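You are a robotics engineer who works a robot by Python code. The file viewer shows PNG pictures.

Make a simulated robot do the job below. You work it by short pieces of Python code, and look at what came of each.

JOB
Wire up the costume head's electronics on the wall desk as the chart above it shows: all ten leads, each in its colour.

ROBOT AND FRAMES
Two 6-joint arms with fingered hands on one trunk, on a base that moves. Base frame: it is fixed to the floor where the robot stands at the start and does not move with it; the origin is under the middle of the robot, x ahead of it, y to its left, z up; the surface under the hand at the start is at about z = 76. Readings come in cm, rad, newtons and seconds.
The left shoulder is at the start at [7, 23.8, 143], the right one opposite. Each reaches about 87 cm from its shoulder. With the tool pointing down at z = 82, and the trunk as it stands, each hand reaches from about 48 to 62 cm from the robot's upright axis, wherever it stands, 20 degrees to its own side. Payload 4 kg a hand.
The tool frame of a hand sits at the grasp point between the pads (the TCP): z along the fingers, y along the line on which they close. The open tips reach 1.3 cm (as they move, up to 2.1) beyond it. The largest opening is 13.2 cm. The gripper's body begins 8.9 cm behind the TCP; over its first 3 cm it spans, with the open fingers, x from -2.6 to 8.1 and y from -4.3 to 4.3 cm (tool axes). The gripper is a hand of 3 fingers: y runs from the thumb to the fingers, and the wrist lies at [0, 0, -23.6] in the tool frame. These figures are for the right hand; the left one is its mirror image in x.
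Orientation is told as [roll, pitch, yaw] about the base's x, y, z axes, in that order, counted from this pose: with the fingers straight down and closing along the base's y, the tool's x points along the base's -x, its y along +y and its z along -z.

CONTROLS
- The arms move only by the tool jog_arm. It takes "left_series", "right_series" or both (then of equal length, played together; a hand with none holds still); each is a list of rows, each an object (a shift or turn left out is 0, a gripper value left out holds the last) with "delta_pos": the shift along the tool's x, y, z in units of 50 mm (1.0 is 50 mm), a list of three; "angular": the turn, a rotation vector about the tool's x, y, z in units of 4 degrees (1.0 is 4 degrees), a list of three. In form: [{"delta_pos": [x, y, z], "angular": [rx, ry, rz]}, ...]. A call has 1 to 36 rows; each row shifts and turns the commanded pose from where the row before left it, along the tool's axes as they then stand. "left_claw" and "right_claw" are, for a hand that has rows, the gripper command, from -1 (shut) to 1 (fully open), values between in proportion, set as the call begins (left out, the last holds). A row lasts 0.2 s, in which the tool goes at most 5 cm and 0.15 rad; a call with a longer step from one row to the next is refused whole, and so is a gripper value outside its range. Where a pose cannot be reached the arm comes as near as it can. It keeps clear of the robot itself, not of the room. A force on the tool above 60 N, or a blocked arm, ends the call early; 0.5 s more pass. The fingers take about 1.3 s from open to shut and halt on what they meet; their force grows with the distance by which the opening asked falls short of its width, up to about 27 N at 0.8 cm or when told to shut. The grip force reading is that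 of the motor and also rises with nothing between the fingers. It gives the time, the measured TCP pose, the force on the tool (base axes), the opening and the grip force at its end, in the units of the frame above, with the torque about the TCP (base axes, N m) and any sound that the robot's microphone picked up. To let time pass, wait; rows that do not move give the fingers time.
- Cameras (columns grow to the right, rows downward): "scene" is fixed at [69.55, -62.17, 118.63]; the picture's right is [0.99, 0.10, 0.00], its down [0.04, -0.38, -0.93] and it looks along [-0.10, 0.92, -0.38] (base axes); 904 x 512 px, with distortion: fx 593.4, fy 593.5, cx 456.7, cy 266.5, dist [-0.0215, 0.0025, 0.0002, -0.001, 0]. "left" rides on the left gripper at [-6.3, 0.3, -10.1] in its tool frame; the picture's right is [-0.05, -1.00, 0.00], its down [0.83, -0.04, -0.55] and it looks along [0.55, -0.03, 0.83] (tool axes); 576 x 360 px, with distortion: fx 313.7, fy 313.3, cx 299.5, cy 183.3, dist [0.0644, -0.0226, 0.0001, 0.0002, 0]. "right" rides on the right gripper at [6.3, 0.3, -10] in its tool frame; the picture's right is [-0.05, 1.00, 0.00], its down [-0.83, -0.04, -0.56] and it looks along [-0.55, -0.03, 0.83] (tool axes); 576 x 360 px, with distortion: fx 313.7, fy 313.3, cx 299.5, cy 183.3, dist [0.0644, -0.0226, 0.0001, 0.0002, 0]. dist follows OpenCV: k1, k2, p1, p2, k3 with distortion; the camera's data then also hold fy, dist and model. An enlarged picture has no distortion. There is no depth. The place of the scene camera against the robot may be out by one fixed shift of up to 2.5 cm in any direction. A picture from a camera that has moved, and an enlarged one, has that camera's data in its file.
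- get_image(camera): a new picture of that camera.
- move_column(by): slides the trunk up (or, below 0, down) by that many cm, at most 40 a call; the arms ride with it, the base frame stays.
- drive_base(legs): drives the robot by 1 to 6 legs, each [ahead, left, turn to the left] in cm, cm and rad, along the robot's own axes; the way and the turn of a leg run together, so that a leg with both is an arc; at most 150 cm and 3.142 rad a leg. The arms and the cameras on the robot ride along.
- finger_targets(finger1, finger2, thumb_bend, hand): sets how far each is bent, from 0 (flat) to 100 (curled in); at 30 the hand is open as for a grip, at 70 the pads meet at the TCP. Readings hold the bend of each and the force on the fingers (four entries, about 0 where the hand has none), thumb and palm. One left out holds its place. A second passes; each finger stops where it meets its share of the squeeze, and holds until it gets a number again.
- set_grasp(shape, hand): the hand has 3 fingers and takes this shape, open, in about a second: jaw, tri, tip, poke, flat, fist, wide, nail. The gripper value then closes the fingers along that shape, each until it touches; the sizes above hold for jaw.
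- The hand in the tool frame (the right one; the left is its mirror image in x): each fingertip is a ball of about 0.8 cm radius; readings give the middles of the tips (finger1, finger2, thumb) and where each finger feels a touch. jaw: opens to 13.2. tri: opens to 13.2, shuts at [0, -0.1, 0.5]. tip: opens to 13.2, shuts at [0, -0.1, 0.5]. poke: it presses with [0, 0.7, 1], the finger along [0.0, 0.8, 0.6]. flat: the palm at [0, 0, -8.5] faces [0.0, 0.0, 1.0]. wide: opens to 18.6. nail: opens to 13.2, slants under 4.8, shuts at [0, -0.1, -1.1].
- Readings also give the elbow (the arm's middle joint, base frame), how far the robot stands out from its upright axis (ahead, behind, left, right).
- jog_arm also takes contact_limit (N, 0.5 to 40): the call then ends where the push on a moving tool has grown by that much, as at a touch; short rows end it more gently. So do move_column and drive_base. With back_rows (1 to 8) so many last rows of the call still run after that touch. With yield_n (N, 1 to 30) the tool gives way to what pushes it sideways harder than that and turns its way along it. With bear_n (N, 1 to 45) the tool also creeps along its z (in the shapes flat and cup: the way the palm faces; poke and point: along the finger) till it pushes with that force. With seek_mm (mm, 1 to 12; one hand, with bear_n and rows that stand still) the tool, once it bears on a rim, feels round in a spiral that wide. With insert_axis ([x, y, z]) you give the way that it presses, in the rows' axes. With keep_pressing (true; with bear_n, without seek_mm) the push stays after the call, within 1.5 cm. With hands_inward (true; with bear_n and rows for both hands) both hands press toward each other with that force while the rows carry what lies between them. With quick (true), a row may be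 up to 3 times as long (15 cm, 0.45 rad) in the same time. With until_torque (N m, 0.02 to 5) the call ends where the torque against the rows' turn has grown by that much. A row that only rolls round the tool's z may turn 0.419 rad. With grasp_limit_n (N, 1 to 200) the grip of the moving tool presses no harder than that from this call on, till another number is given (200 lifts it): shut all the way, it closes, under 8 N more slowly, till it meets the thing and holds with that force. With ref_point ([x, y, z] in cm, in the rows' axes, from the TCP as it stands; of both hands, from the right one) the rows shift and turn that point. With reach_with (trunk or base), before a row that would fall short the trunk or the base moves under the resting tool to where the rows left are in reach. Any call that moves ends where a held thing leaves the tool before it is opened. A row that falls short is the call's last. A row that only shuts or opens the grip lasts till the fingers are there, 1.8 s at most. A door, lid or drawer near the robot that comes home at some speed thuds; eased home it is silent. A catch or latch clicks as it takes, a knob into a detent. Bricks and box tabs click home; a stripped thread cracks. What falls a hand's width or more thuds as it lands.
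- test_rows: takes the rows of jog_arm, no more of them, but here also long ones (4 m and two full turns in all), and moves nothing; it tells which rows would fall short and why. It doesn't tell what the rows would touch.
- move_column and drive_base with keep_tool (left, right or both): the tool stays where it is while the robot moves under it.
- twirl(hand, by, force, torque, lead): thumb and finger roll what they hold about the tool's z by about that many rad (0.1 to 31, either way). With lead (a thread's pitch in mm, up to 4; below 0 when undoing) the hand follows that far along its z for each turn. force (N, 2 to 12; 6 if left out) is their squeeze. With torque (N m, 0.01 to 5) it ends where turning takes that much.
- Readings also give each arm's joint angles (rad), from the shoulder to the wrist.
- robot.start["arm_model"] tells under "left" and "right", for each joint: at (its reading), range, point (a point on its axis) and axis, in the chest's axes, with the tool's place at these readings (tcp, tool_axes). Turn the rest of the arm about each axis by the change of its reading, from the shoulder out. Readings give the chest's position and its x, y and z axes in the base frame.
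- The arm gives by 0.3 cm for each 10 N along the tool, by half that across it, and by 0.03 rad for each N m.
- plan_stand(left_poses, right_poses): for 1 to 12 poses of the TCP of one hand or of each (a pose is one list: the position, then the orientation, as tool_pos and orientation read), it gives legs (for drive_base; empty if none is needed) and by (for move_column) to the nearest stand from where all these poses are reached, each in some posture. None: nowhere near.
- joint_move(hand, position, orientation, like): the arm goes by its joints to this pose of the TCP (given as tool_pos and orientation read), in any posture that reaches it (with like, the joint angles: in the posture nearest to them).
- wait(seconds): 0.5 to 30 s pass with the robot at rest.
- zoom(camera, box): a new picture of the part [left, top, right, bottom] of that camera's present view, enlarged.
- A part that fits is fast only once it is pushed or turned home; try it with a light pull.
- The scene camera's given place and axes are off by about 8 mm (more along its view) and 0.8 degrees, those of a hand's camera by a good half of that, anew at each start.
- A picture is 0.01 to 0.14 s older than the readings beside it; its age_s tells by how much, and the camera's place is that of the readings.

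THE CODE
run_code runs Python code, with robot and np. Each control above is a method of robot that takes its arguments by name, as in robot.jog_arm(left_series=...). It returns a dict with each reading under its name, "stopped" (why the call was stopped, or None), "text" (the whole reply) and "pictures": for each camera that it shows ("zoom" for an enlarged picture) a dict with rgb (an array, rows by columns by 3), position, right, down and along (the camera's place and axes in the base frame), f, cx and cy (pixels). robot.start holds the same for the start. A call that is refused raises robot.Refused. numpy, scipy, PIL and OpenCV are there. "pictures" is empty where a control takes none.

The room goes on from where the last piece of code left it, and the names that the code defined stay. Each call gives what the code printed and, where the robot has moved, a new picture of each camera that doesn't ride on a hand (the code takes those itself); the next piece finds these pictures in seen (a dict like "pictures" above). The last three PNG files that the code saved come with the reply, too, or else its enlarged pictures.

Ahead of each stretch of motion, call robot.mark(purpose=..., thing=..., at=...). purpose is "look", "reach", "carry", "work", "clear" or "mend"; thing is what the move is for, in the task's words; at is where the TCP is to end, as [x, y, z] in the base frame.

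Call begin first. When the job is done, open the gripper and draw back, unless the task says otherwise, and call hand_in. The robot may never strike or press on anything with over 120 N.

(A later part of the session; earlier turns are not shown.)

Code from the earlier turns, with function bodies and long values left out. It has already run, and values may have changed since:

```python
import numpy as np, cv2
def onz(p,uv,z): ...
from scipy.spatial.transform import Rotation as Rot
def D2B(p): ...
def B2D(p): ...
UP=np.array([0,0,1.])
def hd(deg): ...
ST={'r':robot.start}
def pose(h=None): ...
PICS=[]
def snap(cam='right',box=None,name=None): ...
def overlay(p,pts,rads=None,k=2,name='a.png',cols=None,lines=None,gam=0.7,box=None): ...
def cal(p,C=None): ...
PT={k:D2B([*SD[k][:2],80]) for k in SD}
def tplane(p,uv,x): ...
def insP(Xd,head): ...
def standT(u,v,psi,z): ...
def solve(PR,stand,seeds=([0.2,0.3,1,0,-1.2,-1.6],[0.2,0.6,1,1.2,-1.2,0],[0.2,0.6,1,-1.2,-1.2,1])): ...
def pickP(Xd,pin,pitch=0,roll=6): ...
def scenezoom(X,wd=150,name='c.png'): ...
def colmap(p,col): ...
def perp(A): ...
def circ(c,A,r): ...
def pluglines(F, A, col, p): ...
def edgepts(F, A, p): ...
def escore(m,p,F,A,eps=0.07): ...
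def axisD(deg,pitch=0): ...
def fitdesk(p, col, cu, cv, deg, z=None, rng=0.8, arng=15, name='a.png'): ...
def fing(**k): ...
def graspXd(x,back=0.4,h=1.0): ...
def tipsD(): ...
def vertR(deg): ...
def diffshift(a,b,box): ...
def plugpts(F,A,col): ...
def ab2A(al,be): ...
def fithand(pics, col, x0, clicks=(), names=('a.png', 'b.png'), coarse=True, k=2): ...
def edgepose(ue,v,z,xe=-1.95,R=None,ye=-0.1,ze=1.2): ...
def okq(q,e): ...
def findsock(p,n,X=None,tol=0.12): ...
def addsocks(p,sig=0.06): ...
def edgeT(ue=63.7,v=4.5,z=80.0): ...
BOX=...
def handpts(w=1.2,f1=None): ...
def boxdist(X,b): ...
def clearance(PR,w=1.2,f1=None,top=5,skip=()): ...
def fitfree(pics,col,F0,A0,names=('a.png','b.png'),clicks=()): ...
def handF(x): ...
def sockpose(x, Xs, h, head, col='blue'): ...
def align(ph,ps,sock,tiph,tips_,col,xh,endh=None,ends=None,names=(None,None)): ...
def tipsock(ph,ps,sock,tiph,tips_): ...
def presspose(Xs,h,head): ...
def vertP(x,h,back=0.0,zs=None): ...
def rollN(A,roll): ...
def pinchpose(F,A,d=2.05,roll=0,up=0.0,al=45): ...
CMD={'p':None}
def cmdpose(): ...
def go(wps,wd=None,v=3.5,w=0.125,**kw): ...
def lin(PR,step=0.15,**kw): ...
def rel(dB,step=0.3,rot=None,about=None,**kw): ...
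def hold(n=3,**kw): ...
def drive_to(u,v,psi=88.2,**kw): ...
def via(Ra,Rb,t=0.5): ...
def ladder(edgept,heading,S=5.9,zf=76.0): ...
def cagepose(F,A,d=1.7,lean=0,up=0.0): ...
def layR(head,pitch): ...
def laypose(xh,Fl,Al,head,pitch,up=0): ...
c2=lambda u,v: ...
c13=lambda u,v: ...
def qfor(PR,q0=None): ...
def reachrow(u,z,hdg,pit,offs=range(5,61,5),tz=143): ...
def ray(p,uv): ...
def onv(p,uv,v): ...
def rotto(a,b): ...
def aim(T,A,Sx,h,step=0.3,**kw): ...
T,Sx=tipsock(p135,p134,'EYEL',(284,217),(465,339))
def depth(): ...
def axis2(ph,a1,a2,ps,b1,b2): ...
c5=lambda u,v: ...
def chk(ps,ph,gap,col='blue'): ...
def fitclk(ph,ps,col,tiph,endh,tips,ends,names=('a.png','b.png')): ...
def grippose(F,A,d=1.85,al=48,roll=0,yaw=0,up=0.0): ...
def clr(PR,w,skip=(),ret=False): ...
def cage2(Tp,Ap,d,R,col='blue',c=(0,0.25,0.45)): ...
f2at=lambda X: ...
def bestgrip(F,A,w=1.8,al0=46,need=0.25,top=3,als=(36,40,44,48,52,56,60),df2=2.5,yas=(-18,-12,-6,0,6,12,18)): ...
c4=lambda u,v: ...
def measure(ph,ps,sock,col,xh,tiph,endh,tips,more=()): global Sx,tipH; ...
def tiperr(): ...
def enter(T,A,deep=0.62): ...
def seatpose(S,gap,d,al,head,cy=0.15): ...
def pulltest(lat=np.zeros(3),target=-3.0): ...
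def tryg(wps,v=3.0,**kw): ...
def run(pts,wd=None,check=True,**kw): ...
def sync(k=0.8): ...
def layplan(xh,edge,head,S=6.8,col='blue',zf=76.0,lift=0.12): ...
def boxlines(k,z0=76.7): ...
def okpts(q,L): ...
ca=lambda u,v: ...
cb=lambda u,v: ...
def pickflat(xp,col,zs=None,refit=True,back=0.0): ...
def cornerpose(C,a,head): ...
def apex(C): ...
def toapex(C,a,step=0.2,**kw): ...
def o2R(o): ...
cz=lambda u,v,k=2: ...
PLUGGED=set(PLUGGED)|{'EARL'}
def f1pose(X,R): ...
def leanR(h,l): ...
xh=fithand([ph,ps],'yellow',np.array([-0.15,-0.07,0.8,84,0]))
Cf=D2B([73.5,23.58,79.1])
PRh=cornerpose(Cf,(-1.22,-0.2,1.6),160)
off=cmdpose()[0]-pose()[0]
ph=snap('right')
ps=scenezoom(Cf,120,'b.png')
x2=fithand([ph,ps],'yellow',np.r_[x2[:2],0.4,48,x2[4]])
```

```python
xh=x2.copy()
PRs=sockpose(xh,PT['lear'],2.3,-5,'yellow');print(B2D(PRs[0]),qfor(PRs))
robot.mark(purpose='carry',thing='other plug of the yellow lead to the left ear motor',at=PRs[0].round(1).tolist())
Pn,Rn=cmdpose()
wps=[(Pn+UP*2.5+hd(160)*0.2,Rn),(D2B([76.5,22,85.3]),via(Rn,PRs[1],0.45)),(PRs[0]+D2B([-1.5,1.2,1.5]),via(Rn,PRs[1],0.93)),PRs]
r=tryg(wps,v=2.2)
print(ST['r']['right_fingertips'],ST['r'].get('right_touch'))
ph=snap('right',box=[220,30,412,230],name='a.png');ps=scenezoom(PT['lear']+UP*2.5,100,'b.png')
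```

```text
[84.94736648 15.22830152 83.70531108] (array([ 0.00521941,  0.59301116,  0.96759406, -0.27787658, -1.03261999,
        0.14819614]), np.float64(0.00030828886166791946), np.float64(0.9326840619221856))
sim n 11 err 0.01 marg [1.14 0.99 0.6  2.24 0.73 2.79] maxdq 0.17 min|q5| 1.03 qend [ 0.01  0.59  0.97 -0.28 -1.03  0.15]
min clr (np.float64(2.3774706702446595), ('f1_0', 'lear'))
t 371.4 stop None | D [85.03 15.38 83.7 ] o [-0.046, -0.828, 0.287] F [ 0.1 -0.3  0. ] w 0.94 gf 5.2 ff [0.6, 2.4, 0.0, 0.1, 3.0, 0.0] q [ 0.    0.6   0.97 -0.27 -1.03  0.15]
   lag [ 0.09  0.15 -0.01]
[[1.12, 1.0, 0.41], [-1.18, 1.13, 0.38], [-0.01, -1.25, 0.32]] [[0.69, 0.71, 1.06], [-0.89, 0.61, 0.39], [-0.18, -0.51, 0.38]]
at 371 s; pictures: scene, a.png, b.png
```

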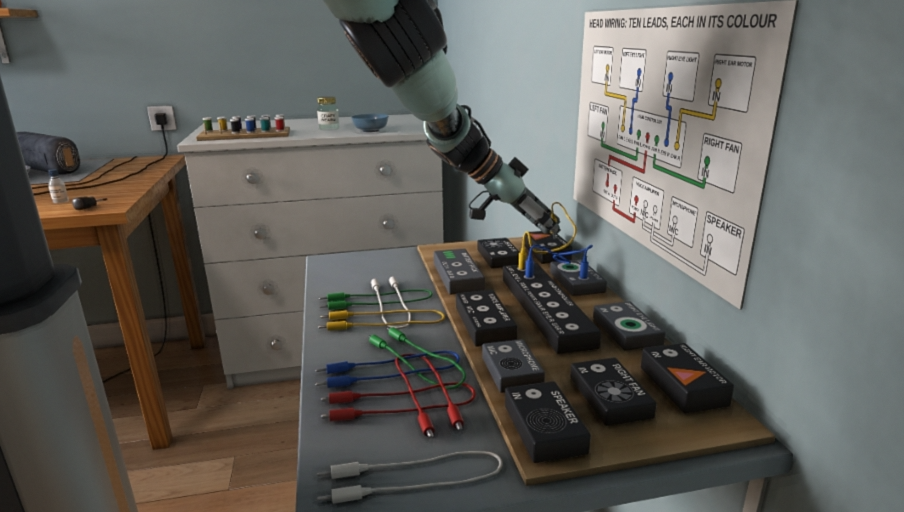

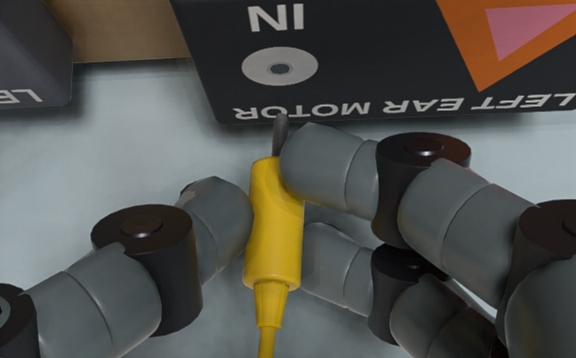

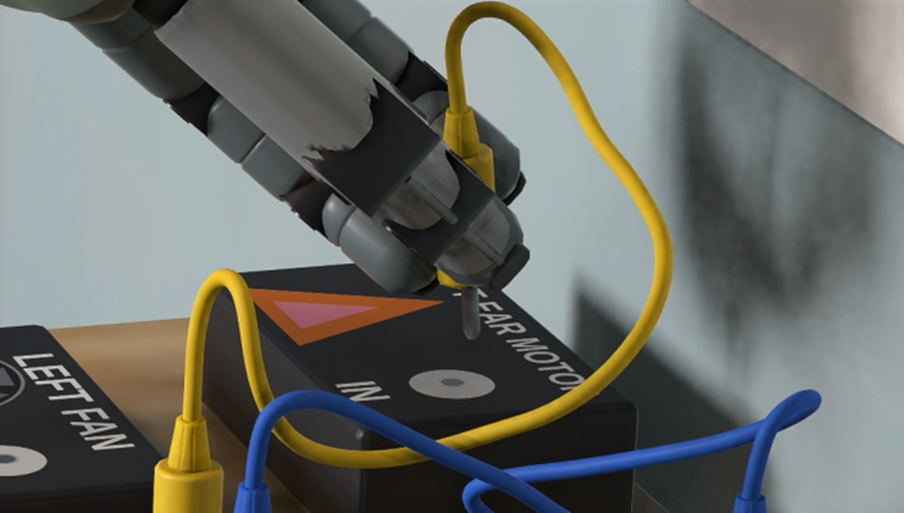

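```python
T,A,xh=measure(ph,ps,'lear','yellow',xh,(281,114),(269,327),(472,338),more=[(1,'end',(458,110))])
q=cal(ps);overlay(q,[T,Sx],lines=pluglines(T-A*1.4,A,'yellow',q),name='c.png',k=1.3)
assert np.linalg.norm(B2D(T-Sx)[:2])<0.8 and A[2]<-0.97
robot.mark(purpose='work',thing='yellow lead plug into the left ear motor',at=(pose()[0]-UP*2.3).round(1).tolist())
d=enter(T,A)
print(ST['r']['right_fingertips'],ST['r'].get('right_touch'),tipsD())
ph=snap('right');ps=scenezoom(PT['lear']+UP*1.5,100,'b.png');chk(ps,ph,1.4-d,'yellow')
```

```text
tip-socket [0.39 0.01 0.94] [[279.2, 67.1], [451.5, 383.6]]
in hand [-0.21  0.18  0.41 39.71  5.55] score [np.float64(0.48), np.float64(0.11)] click 0.091
   tip s 0.93 dist 1.26 [ 0.74  0.73 -0.71]
   tip s -0.54 dist 1.24 [-0.62  1.    0.39]
   tip s -0.08 dist 1.44 [ 0.25 -1.42 -0.03]
axis [ 0.138  0.058 -0.989] sock-PT [ 0.12  0.19 -0.05]
t 372.4 stop None | D [85.03 15.33 83.27] o [-0.124, -0.687, 0.344] F [-0.   0.3 -1.1] w 0.94 gf 5.2 ff [0.7, 2.3, 0.1, 0.0, 3.0, 0.0] q [ 0.05  0.64  0.92 -0.06 -1.05 -0.04]
   lag [ 0.02 -0.14  0.01]
   tip rel socket [-0.03 -0.2   0.42]
t 374.0 stop None | D [84.94 15.52 82.34] o [-0.124, -0.688, 0.344] F [-0.3 -0.6  3.4] w 0.94 gf 4.3 ff [0.4, 2.9, 0.0, 0.0, 3.8, 0.0] q [ 0.09  0.62  0.86 -0.1  -1.01 -0.04]
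   lag [-0.1  -0.04  0.11]
   tip rel socket [-0.11 -0.01 -0.51]
[[1.12, 1.0, 0.41], [-1.18, 1.13, 0.38], [-0.01, -1.25, 0.32]] [[0.75, 0.57, 0.8], [-0.9, 0.67, 0.18], [-0.25, -0.45, 0.42]] [[84.39 16.45 81.22]
 [86.15 16.63 82.69]
 [85.09 14.24 82.22]]
at 374 s; pictures: scene, c.png, a.png, b.png
```

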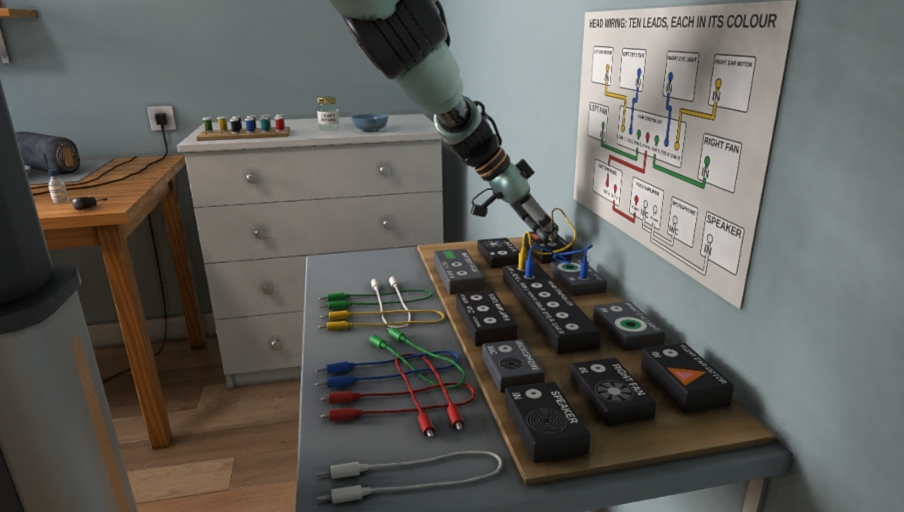

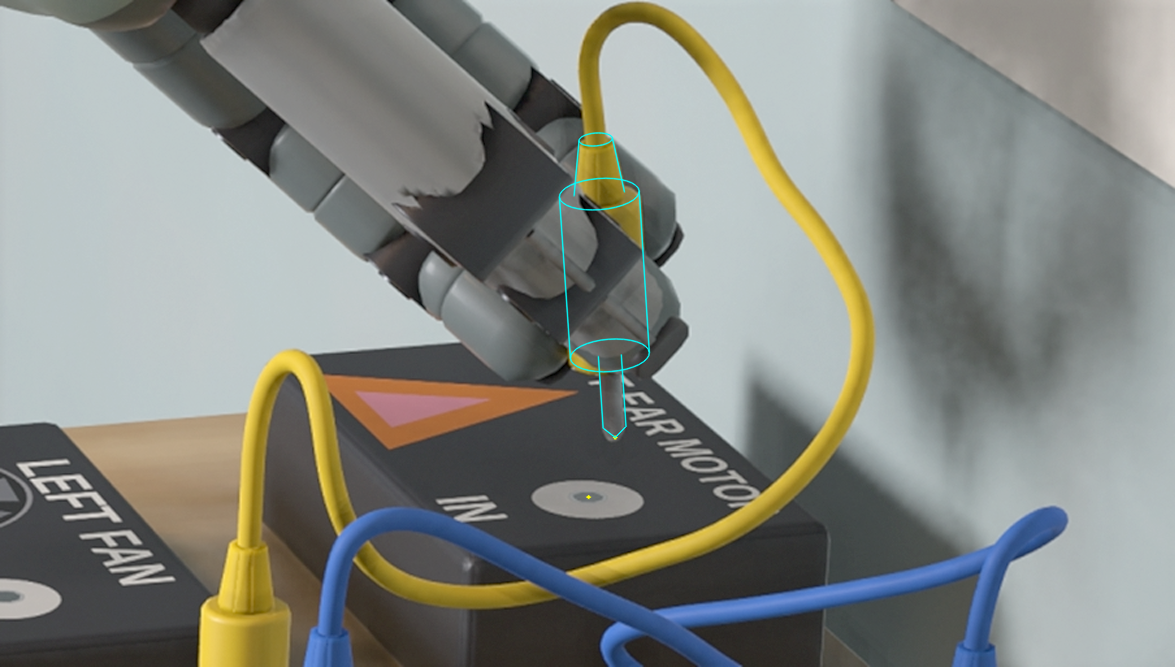

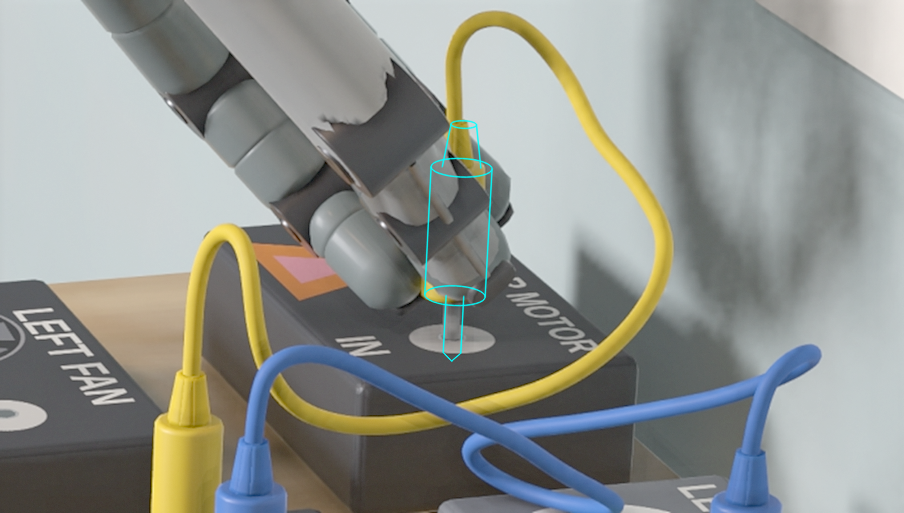

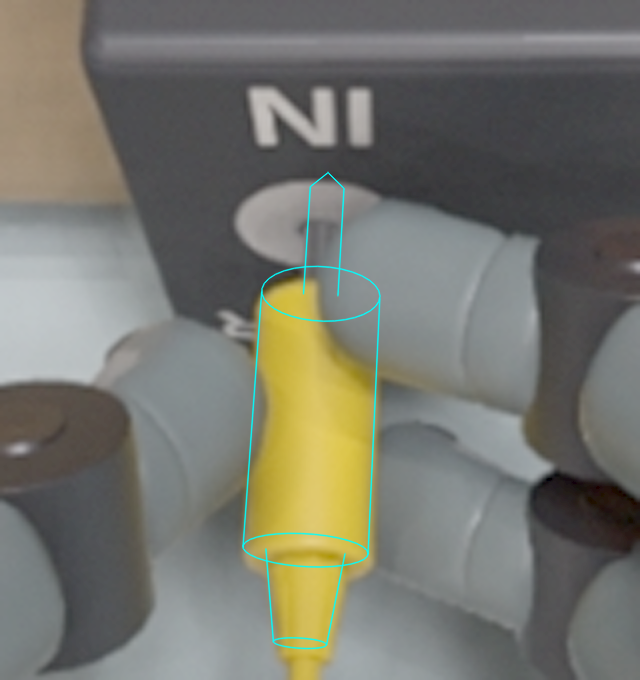

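```python
def rollup(dal,down,n=6,lat=np.zeros(3),**kw):
    # rotate hand toward upright about f2's contact while pressing down
    P,R=cmdpose();Pm,Rm=pose();t=ST['r']['right_touch'][1];C=P+R@np.array(t if t is not None else (-0.9,0.6,0.35))
    ax=np.cross(Rm[:,2],-UP);ax/=np.linalg.norm(ax);pts=[]
    for s in np.arange(1,n+1)/n:
        Q=Rot.from_rotvec(ax*np.radians(dal)*s).as_matrix();pts.append((C+Q@(P-C)-UP*down*s+lat*s,Q@R))
    print(qfor(pts[-1])[0].round(2))
    return run(pts,**kw)
r=rollup(19,0.3,wd=0,grasp_limit_n=8)
print(ST['r']['right_fingertips'],ST['r'].get('right_touch'),tipsD())
ph=snap('right');ps=scenezoom(PT['lear']+UP*1.5,100,'b.png');chk(ps,ph,0.7,'yellow')
```

```text
[ 0.14  0.74  0.76  0.43 -1.   -0.39]
t 375.7 stop None | D [84.83 15.54 82.2 ] o [-0.055, -0.365, 0.31] F [ 0.4 -1.2  2.7] w 0.75 gf 8.0 ff [0.0, 4.8, 0.0, 0.0, 5.1, 0.0] q [ 0.12  0.75  0.78  0.45 -1.   -0.38]
   lag [-0.13 -0.04  0.02]
[[1.21, 0.57, 0.39], [-1.18, 1.13, 0.38], [-0.05, -1.11, 0.27]] [None, [-0.86, 0.61, 0.32], [-0.26, -0.38, 0.37]] [[83.85 16.09 81.38]
 [86.1  16.64 82.21]
 [84.95 14.41 82.02]]
at 376 s; pictures: scene, a.png, b.png
```

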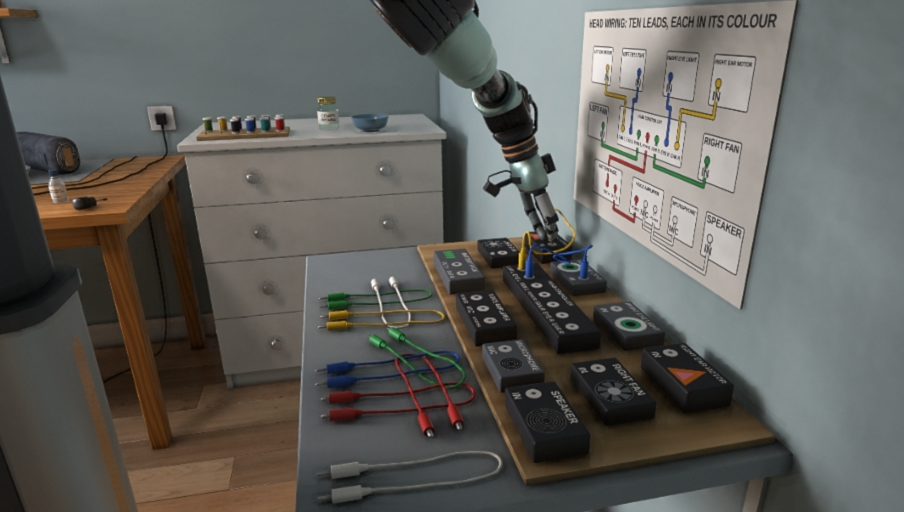

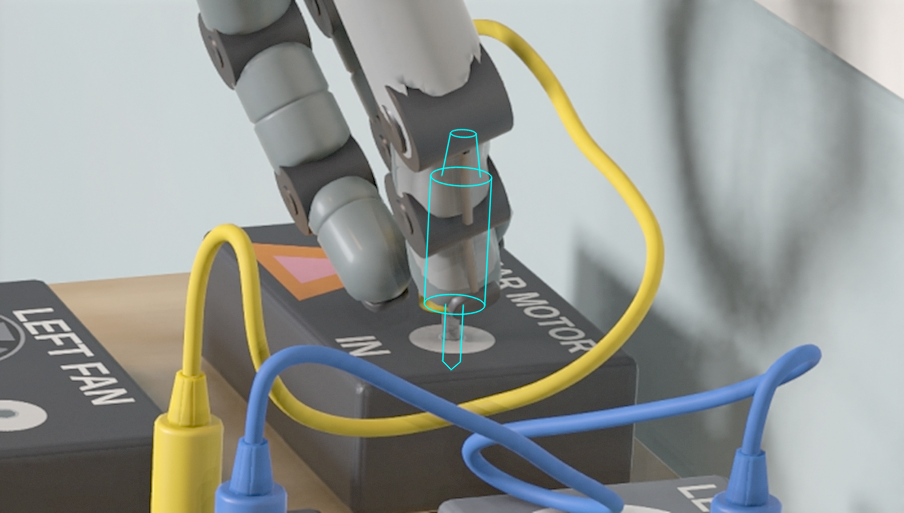

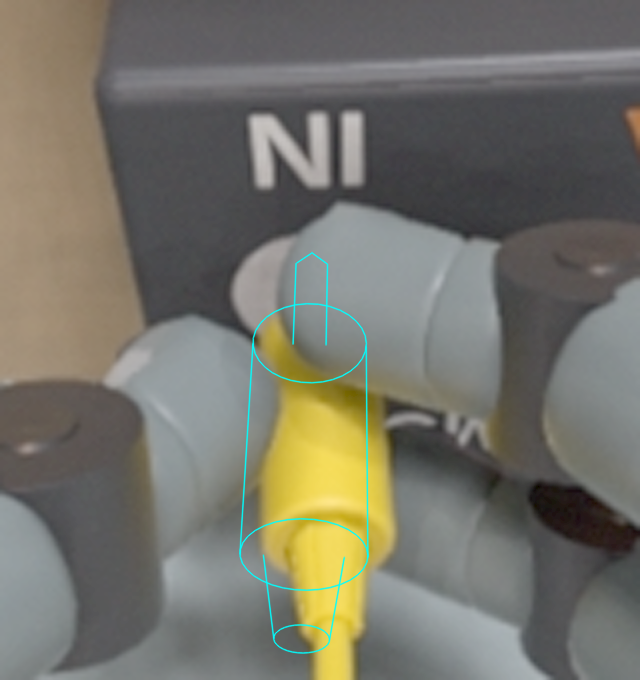

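```python
Pn,Rn=cmdpose();lat=-Rn[:,1]*0.25;lat[2]=0;lat+=D2B([0.1,0,0])
r=run([(Pn+lat*0.6,Rn),(Pn+lat-UP*0.1,Rn)]+[(Pn+lat-UP*z,Rn) for z in (0.25,0.4,0.55,0.7,0.85,1.0)],wd=0,grasp_limit_n=16,contact_limit=14)
print(ST['r']['right_fingertips'],ST['r'].get('right_touch'),tipsD())
ph=snap('right');ps=scenezoom(PT['lear']+UP*1.5,100,'b.png');chk(ps,ph,0,'yellow')
```

```text
t 377.5 stop None | D [85.11 15.3  81.7 ] o [-0.053, -0.37, 0.307] F [-0.2 -1.9 11.1] w 0.54 gf 16.3 ff [0.0, 12.0, 0.1, 0.1, 14.8, 0.0] q [ 0.14  0.74  0.72  0.44 -0.96 -0.4 ]
   lag [ 0.05 -0.02  0.52]
[[1.2, -0.06, 0.07], [-1.18, 1.13, 0.38], [-0.02, -0.85, 0.34]] [None, [-0.84, 0.72, 0.32], [0.03, -0.27, 0.29]] [[84.02 15.24 81.2 ]
 [86.38 16.4  81.72]
 [85.23 14.43 81.43]]
at 378 s; pictures: scene, a.png, b.png
```

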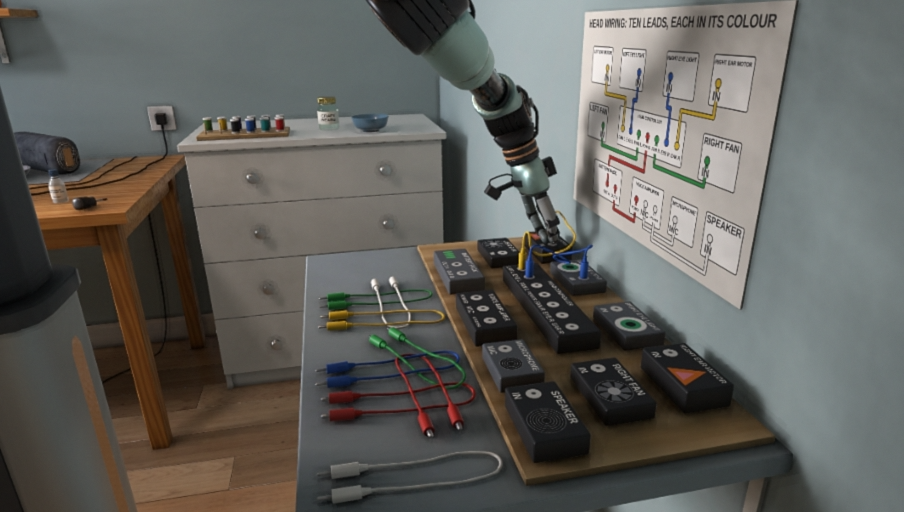

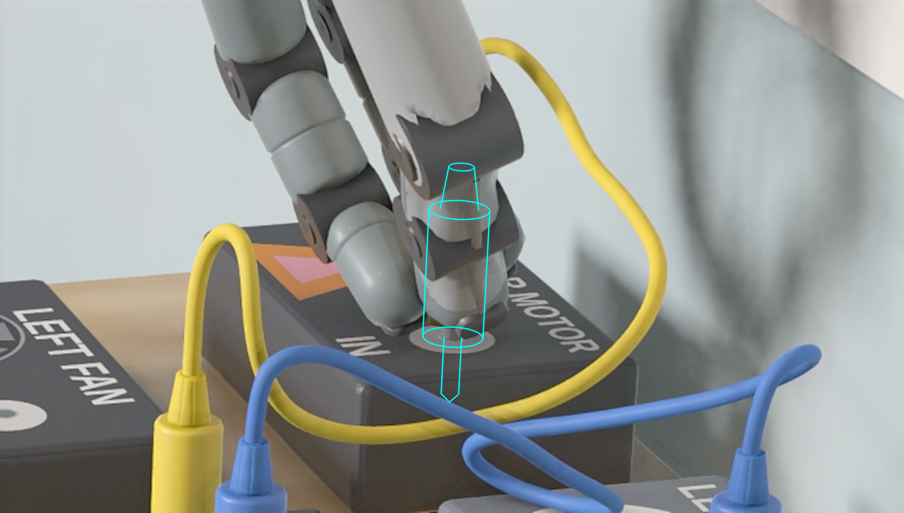

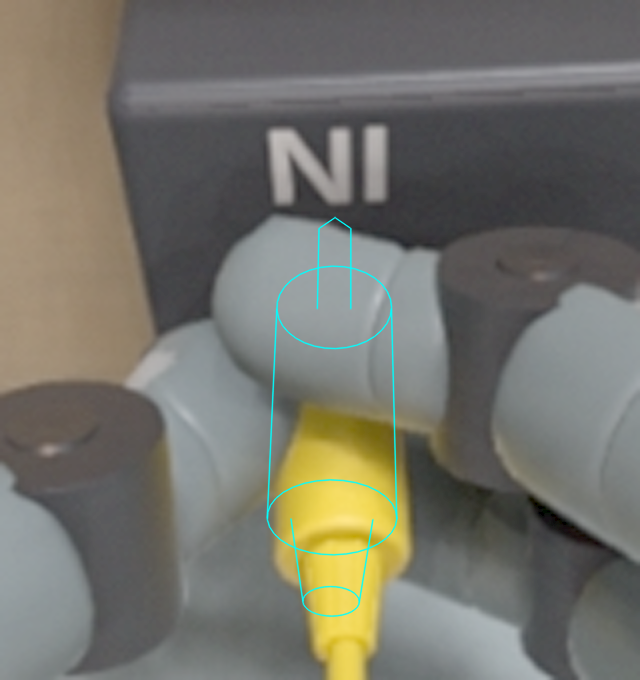

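```python
r=rel(-UP*0.55+D2B([0.05,-0.05,0]),step=0.14,contact_limit=8)
print(ST['r']['right_fingertips'],ST['r'].get('right_touch'),tipsD())
ph=snap('right');ps=scenezoom(PT['lear']+UP*1.0,70,'b.png');chk(ps,ph,0,'yellow')
```

```text
t 378.5 stop None | D [85.12 15.24 81.32] o [-0.053, -0.37, 0.307] F [ 0.7 -2.9 12.2] w 0.55 gf 15.9 ff [4.8, 12.1, 0.0, 0.0, 16.1, 0.0] q [ 0.16  0.72  0.69  0.42 -0.95 -0.41]
   lag [ 0.01 -0.03  0.69]
[[1.2, -0.06, 0.07], [-1.18, 1.13, 0.38], [0.03, -0.92, 0.31]] [[1.3, -0.34, 0.71], [-0.78, 0.72, 0.25], [0.0, -0.23, 0.28]] [[84.02 15.19 80.82]
 [86.38 16.34 81.34]
 [85.18 14.31 81.07]]
at 379 s; pictures: scene, a.png, b.png
```

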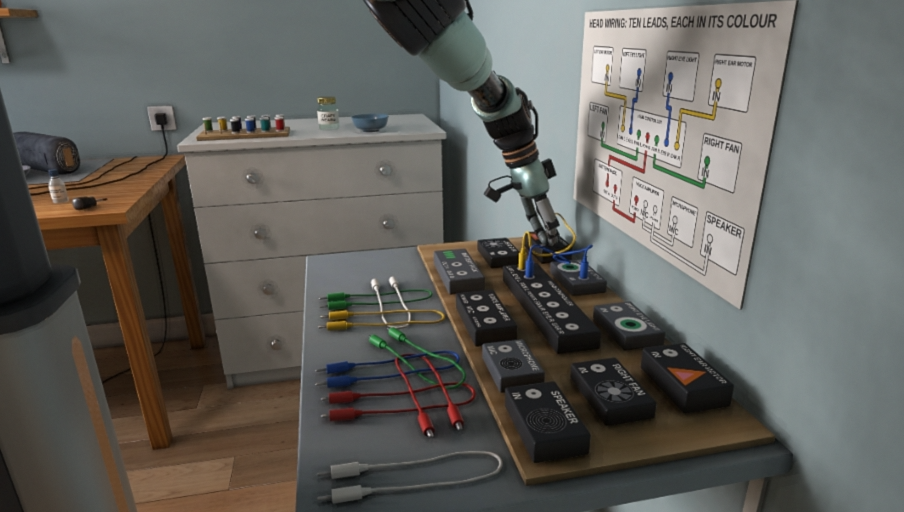

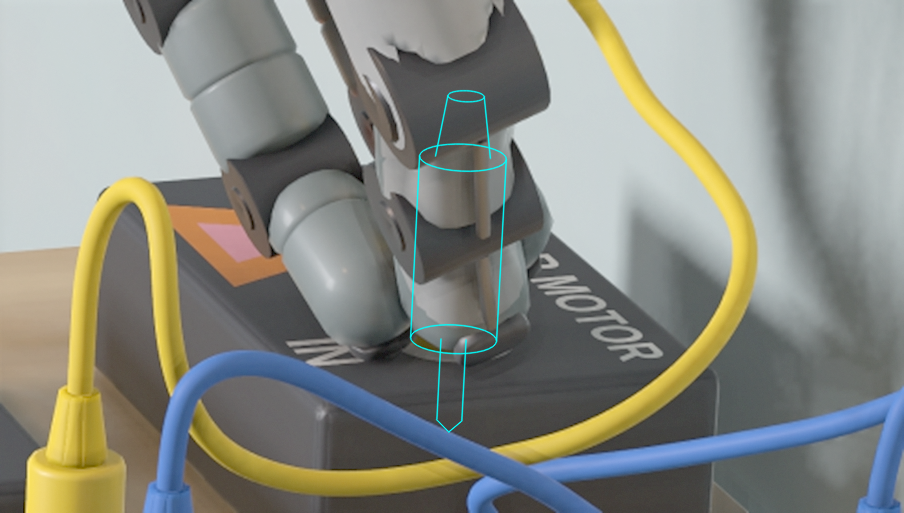

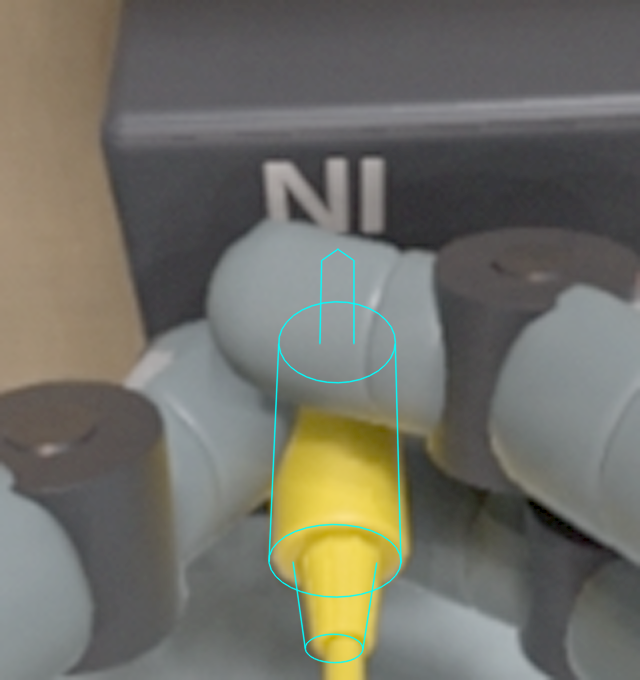

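```python
Pn,Rn=pose();CMD['p']=None
Pc=Pn.copy()
r=run([(Pn-UP*0.2,Rn),(Pn+UP*0.05,Rn),(Pn+UP*0.1,Rn)],wd=1.3,grasp_limit_n=8)
print(tipsD())
r=lin((Pc+UP*0.68+D2B([-0.05,0.12,0]),Rn),step=0.25)
print(tipsD())
ph=snap('right');ps=scenezoom(PT['lear']+UP*1.0,70,'c.png');chk(ps,ph,0,'yellow')
```

```text
t 379.6 stop None | D [85.16 15.31 81.15] o [-0.054, -0.369, 0.311] F [ 2.2 -1.2  9.3] w 1.23 gf 0.0 ff [3.4, 0.0, 0.0, 0.0, 9.9, 0.1] q [ 0.17  0.72  0.68  0.42 -0.94 -0.42]
   lag [ 0.04  0.07 -0.27]
[[83.98 15.32 80.8 ]
 [86.46 16.69 81.21]
 [85.21 14.24 80.99]]
t 380.7 stop None | D [85.02 15.42 81.47] o [-0.056, -0.364, 0.309] F [ 0.4 -2.1  4.9] w 1.15 gf 0.0 ff [4.3, 0.6, 0.0, 0.0, 0.0, 0.1] q [ 0.15  0.73  0.71  0.44 -0.96 -0.41]
   lag [-0.05  0.06 -0.53]
[[83.93 15.88 80.89]
 [86.38 16.67 81.31]
 [85.11 14.13 81.35]]
at 381 s; pictures: scene, c.png, a.png, b.png
```

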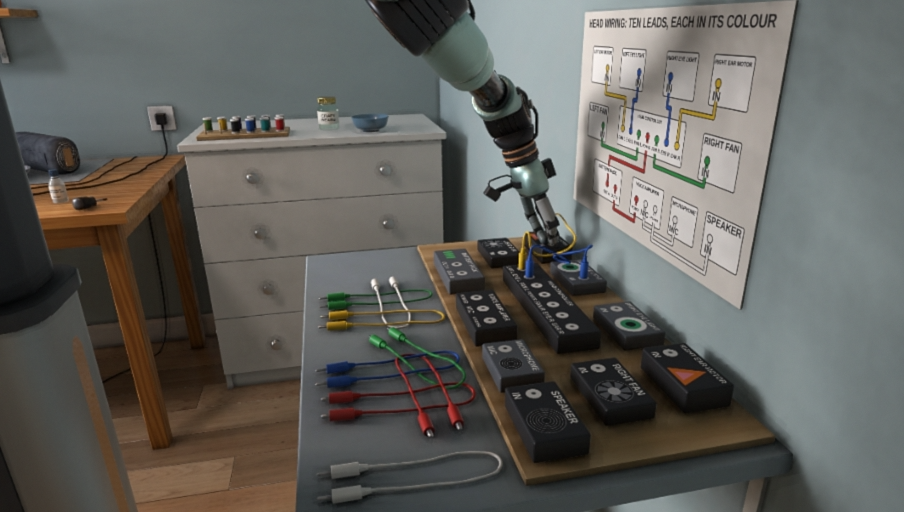

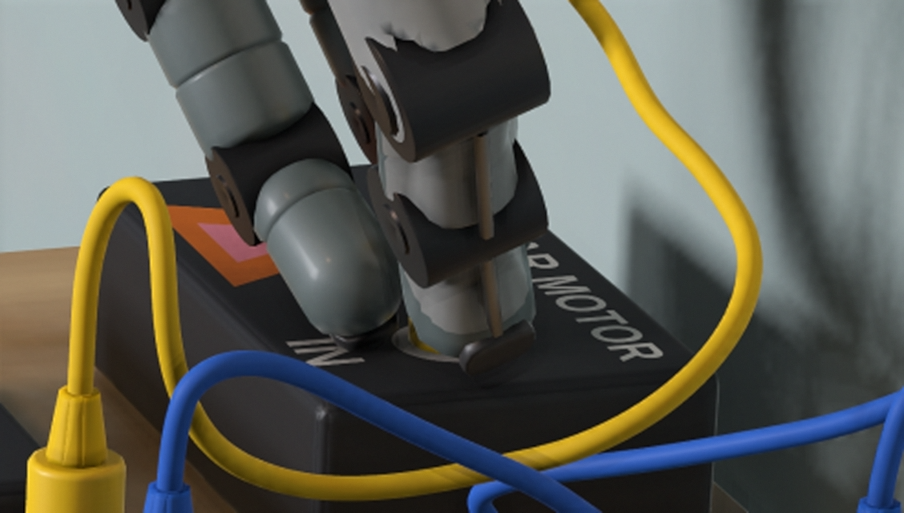

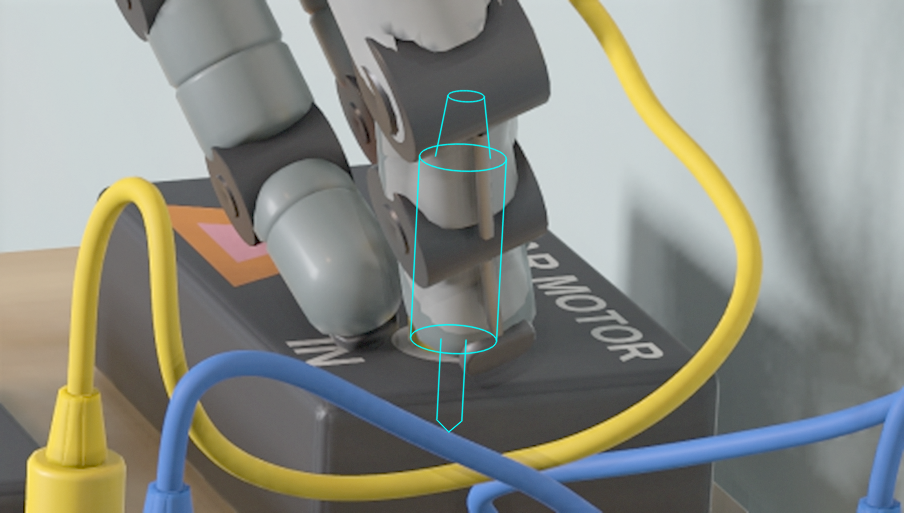

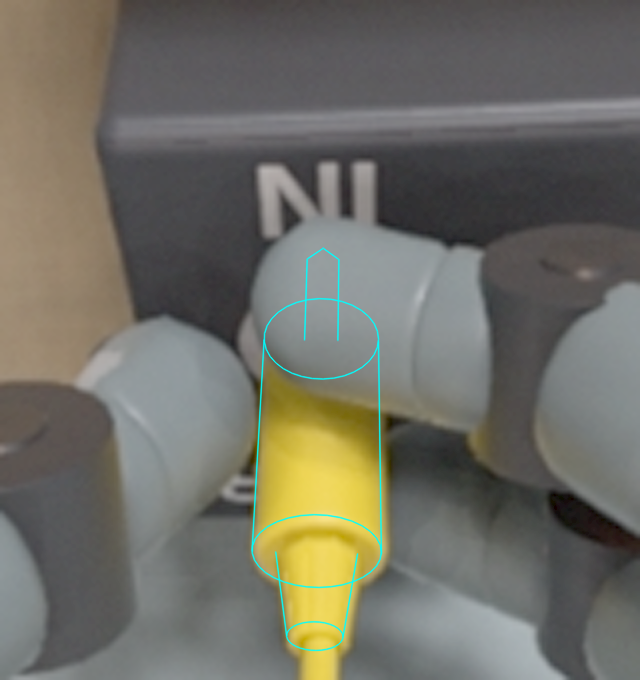

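```python
Pc_,Rc_=CMD['p'];CMD['p']=(Pc_-UP*0.68,Rc_)
Pn,Rn=cmdpose();Pt=Pn.copy();Pt[2]=82.15
r=lin((Pt,Rn),step=0.3);print(tipsD())
r=run([cmdpose()]*3,wd=0,grasp_limit_n=16);print(tipsD())
r=rel(-UP*0.75,step=0.15,contact_limit=16);print(tipsD())
ph=snap('right');ps=scenezoom(PT['lear']+UP*1.0,70,'c.png');chk(ps,ph,0,'yellow')
```

```text
t 381.7 stop None | D [85.   15.51 82.15] o [-0.056, -0.364, 0.309] F [-0.9  0.4  0.2] w 1.13 gf 0.0 ff [0.1, 0.5, 0.0, 0.1, 0.5, 0.0] q [ 0.12  0.74  0.77  0.45 -0.99 -0.38]
   lag [-0.06  0.15  0.  ]
[[83.95 16.13 81.47]
 [86.31 16.78 82.08]
 [85.1  14.22 82.03]]
t 382.8 stop None | D [85.04 15.48 82.17] o [-0.056, -0.365, 0.309] F [ 0.6 -1.5  0.1] w 0.72 gf 11.4 ff [0.0, 2.5, 0.0, 0.1, 2.9, 0.0] q [ 0.12  0.74  0.77  0.45 -0.99 -0.39]
   lag [0.   0.04 0.02]
[[84.03 15.82 81.35]
 [86.38 16.51 82.13]
 [85.11 14.31 81.9 ]]
t 384.1 stop None | D [85.06 15.37 81.96] o [-0.054, -0.371, 0.309] F [ 0.6 -3.3  9.6] w 0.56 gf 15.8 ff [0.0, 8.3, 0.0, 0.1, 13.8, 0.0] q [ 0.14  0.74  0.74  0.44 -0.97 -0.4 ]
   lag [ 0.03 -0.1   0.55]
[[84.02 15.13 81.34]
 [86.29 16.32 81.92]
 [85.09 14.44 81.79]]
at 384 s; pictures: scene, c.png, a.png, b.png
```

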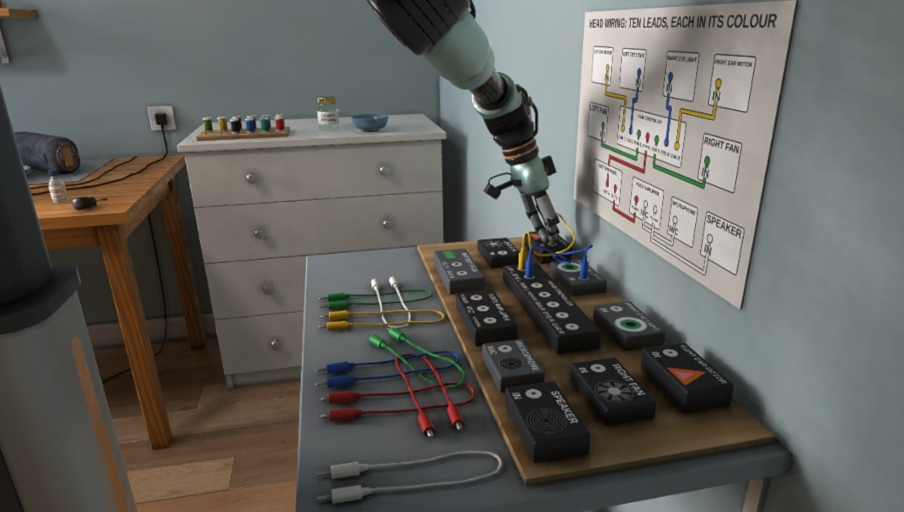

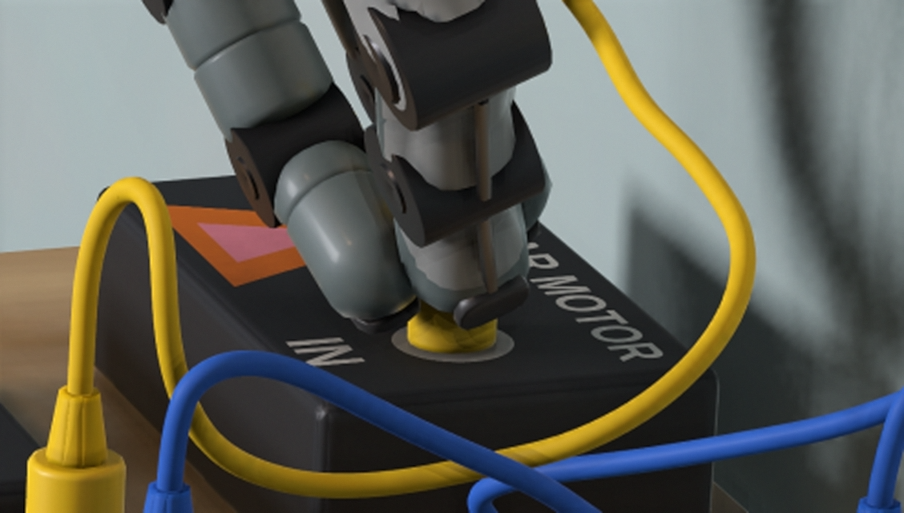

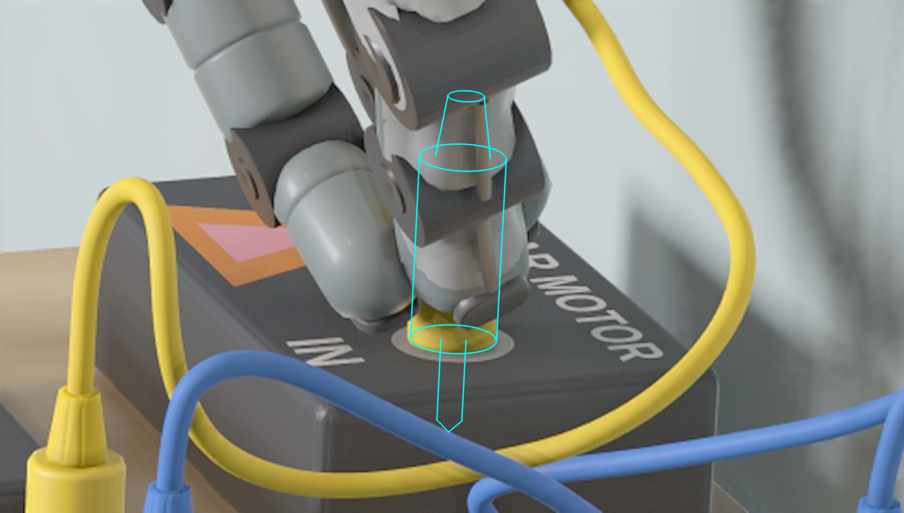

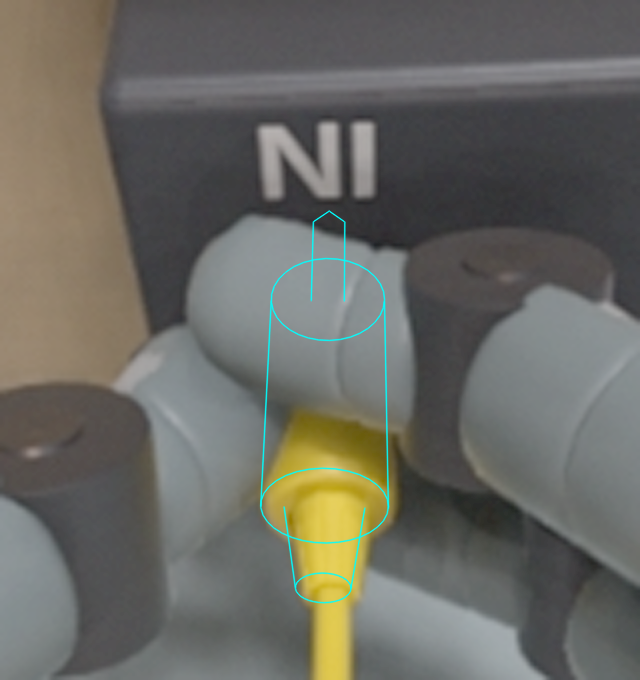

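```python
r=rel(-UP*0.33,step=0.12,contact_limit=8);print(tipsD())
pulltest(lat=D2B([0,0.12,0]))
ps=scenezoom(PT['lear']+UP*1.0,70,'c.png')
```

```text
t 385.0 stop None | D [85.12 15.38 81.8 ] o [-0.054, -0.373, 0.307] F [ 0.8 -3.4 12.5] w 0.56 gf 15.9 ff [0.0, 8.8, 0.0, 0.1, 14.9, 0.0] q [ 0.15  0.73  0.72  0.43 -0.96 -0.4 ]
   lag [ 0.08 -0.08  0.72]
[[84.08 15.15 81.18]
 [86.35 16.33 81.76]
 [85.15 14.45 81.63]]
t 386.0 stop None | D [85.22 15.52 81.98] o [-0.057, -0.364, 0.308] F [ 1.5 -1.6  1.3] w 0.42 gf 8.3 ff [0.0, 5.2, 0.0, 0.1, 7.0, 0.0] q [ 0.13  0.74  0.75  0.44 -0.98 -0.39]
   lag [ 0.18 -0.07  0.05]
t 386.7 stop None | D [85.11 15.45 81.99] o [-0.057, -0.363, 0.306] F [ 1.4 -2.1  0.3] w 0.36 gf 7.6 ff [0.1, 4.6, 0.1, 0.0, 5.6, 0.1] q [ 0.13  0.74  0.76  0.45 -0.99 -0.39]
   lag [ 0.07 -0.14 -0.18]
t 387.2 stop None | D [85.08 15.38 82.11] o [-0.058, -0.362, 0.307] F [ 0.7 -2.3 -2. ] w 0.36 gf 8.5 ff [0.0, 4.2, 0.0, 0.2, 5.6, 0.1] q [ 0.12  0.74  0.77  0.45 -0.99 -0.39]
   lag [ 0.04 -0.2  -0.24]
at 387 s; pictures: scene, c.png
```

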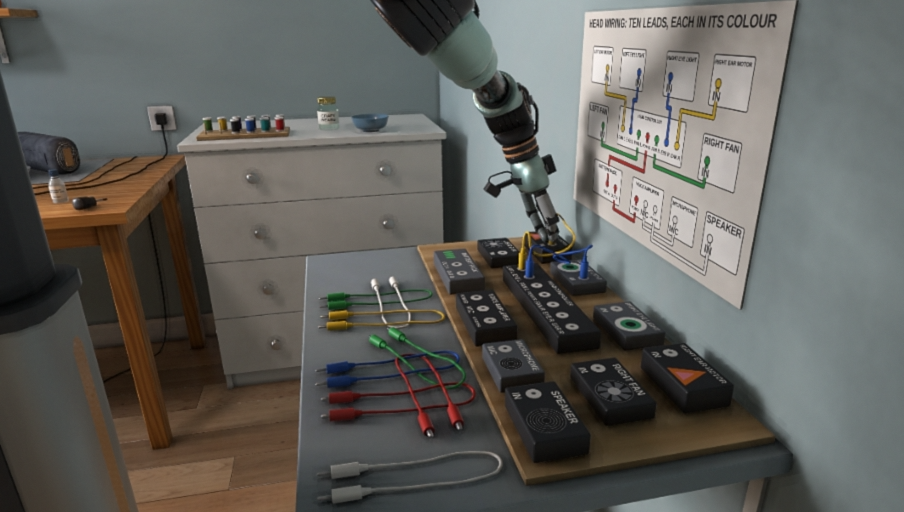

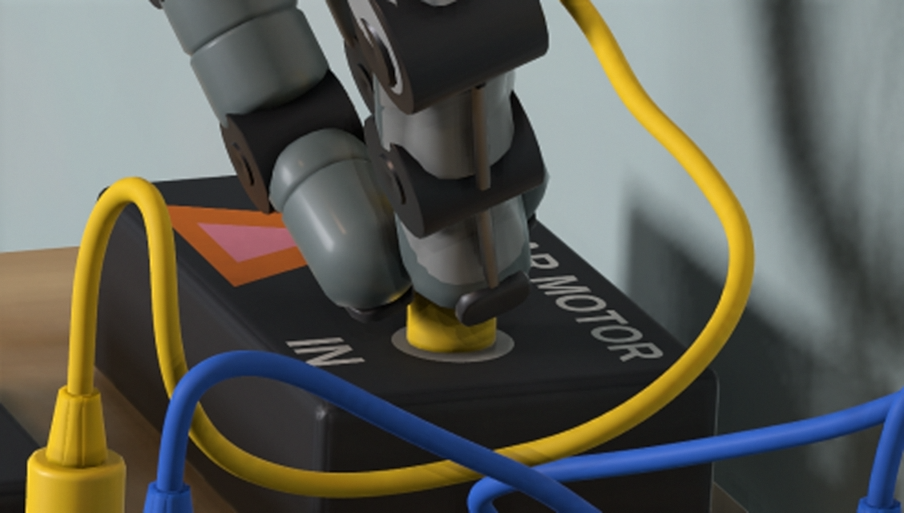

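```python
PLUGGED.add('lear');PT['lear']=Sx.copy()
Pn,Rn=pose();robot.mark(purpose='clear',thing='yellow lead plug in the left ear motor',at=(Pn-Rn[:,2]*5).round(1).tolist())
Pc=cmdpose()[0]-UP*0.15
r=run([(Pc,Rn)]*3,wd=1.6,grasp_limit_n=5)
psd=scenezoom(D2B([52,2,76.6]),200,'b.png')
xa=fitdesk(psd,'yellow',47,-0.3,180,rng=1.0,name='a.png');xb=fitdesk(psd,'yellow',47,3,180,rng=1.0,name='c.png')
```

```text
t 388.3 stop None | D [84.94 15.64 82.2 ] o [-0.058, -0.362, 0.309] F [ 0.5 -0.8  0.5] w 1.68 gf 0.2 ff [0.0, 0.0, 0.1, 0.0, 0.0, 0.0] q [ 0.13  0.74  0.76  0.45 -0.99 -0.39]
   lag [-0.09  0.05 -0.  ]
plug centre [ 45.99  -0.88 178.  ] score 0.52
plug centre [ 46.35   2.53 178.91] score 0.53
at 388 s; pictures: scene, b.png, a.png, c.png
```

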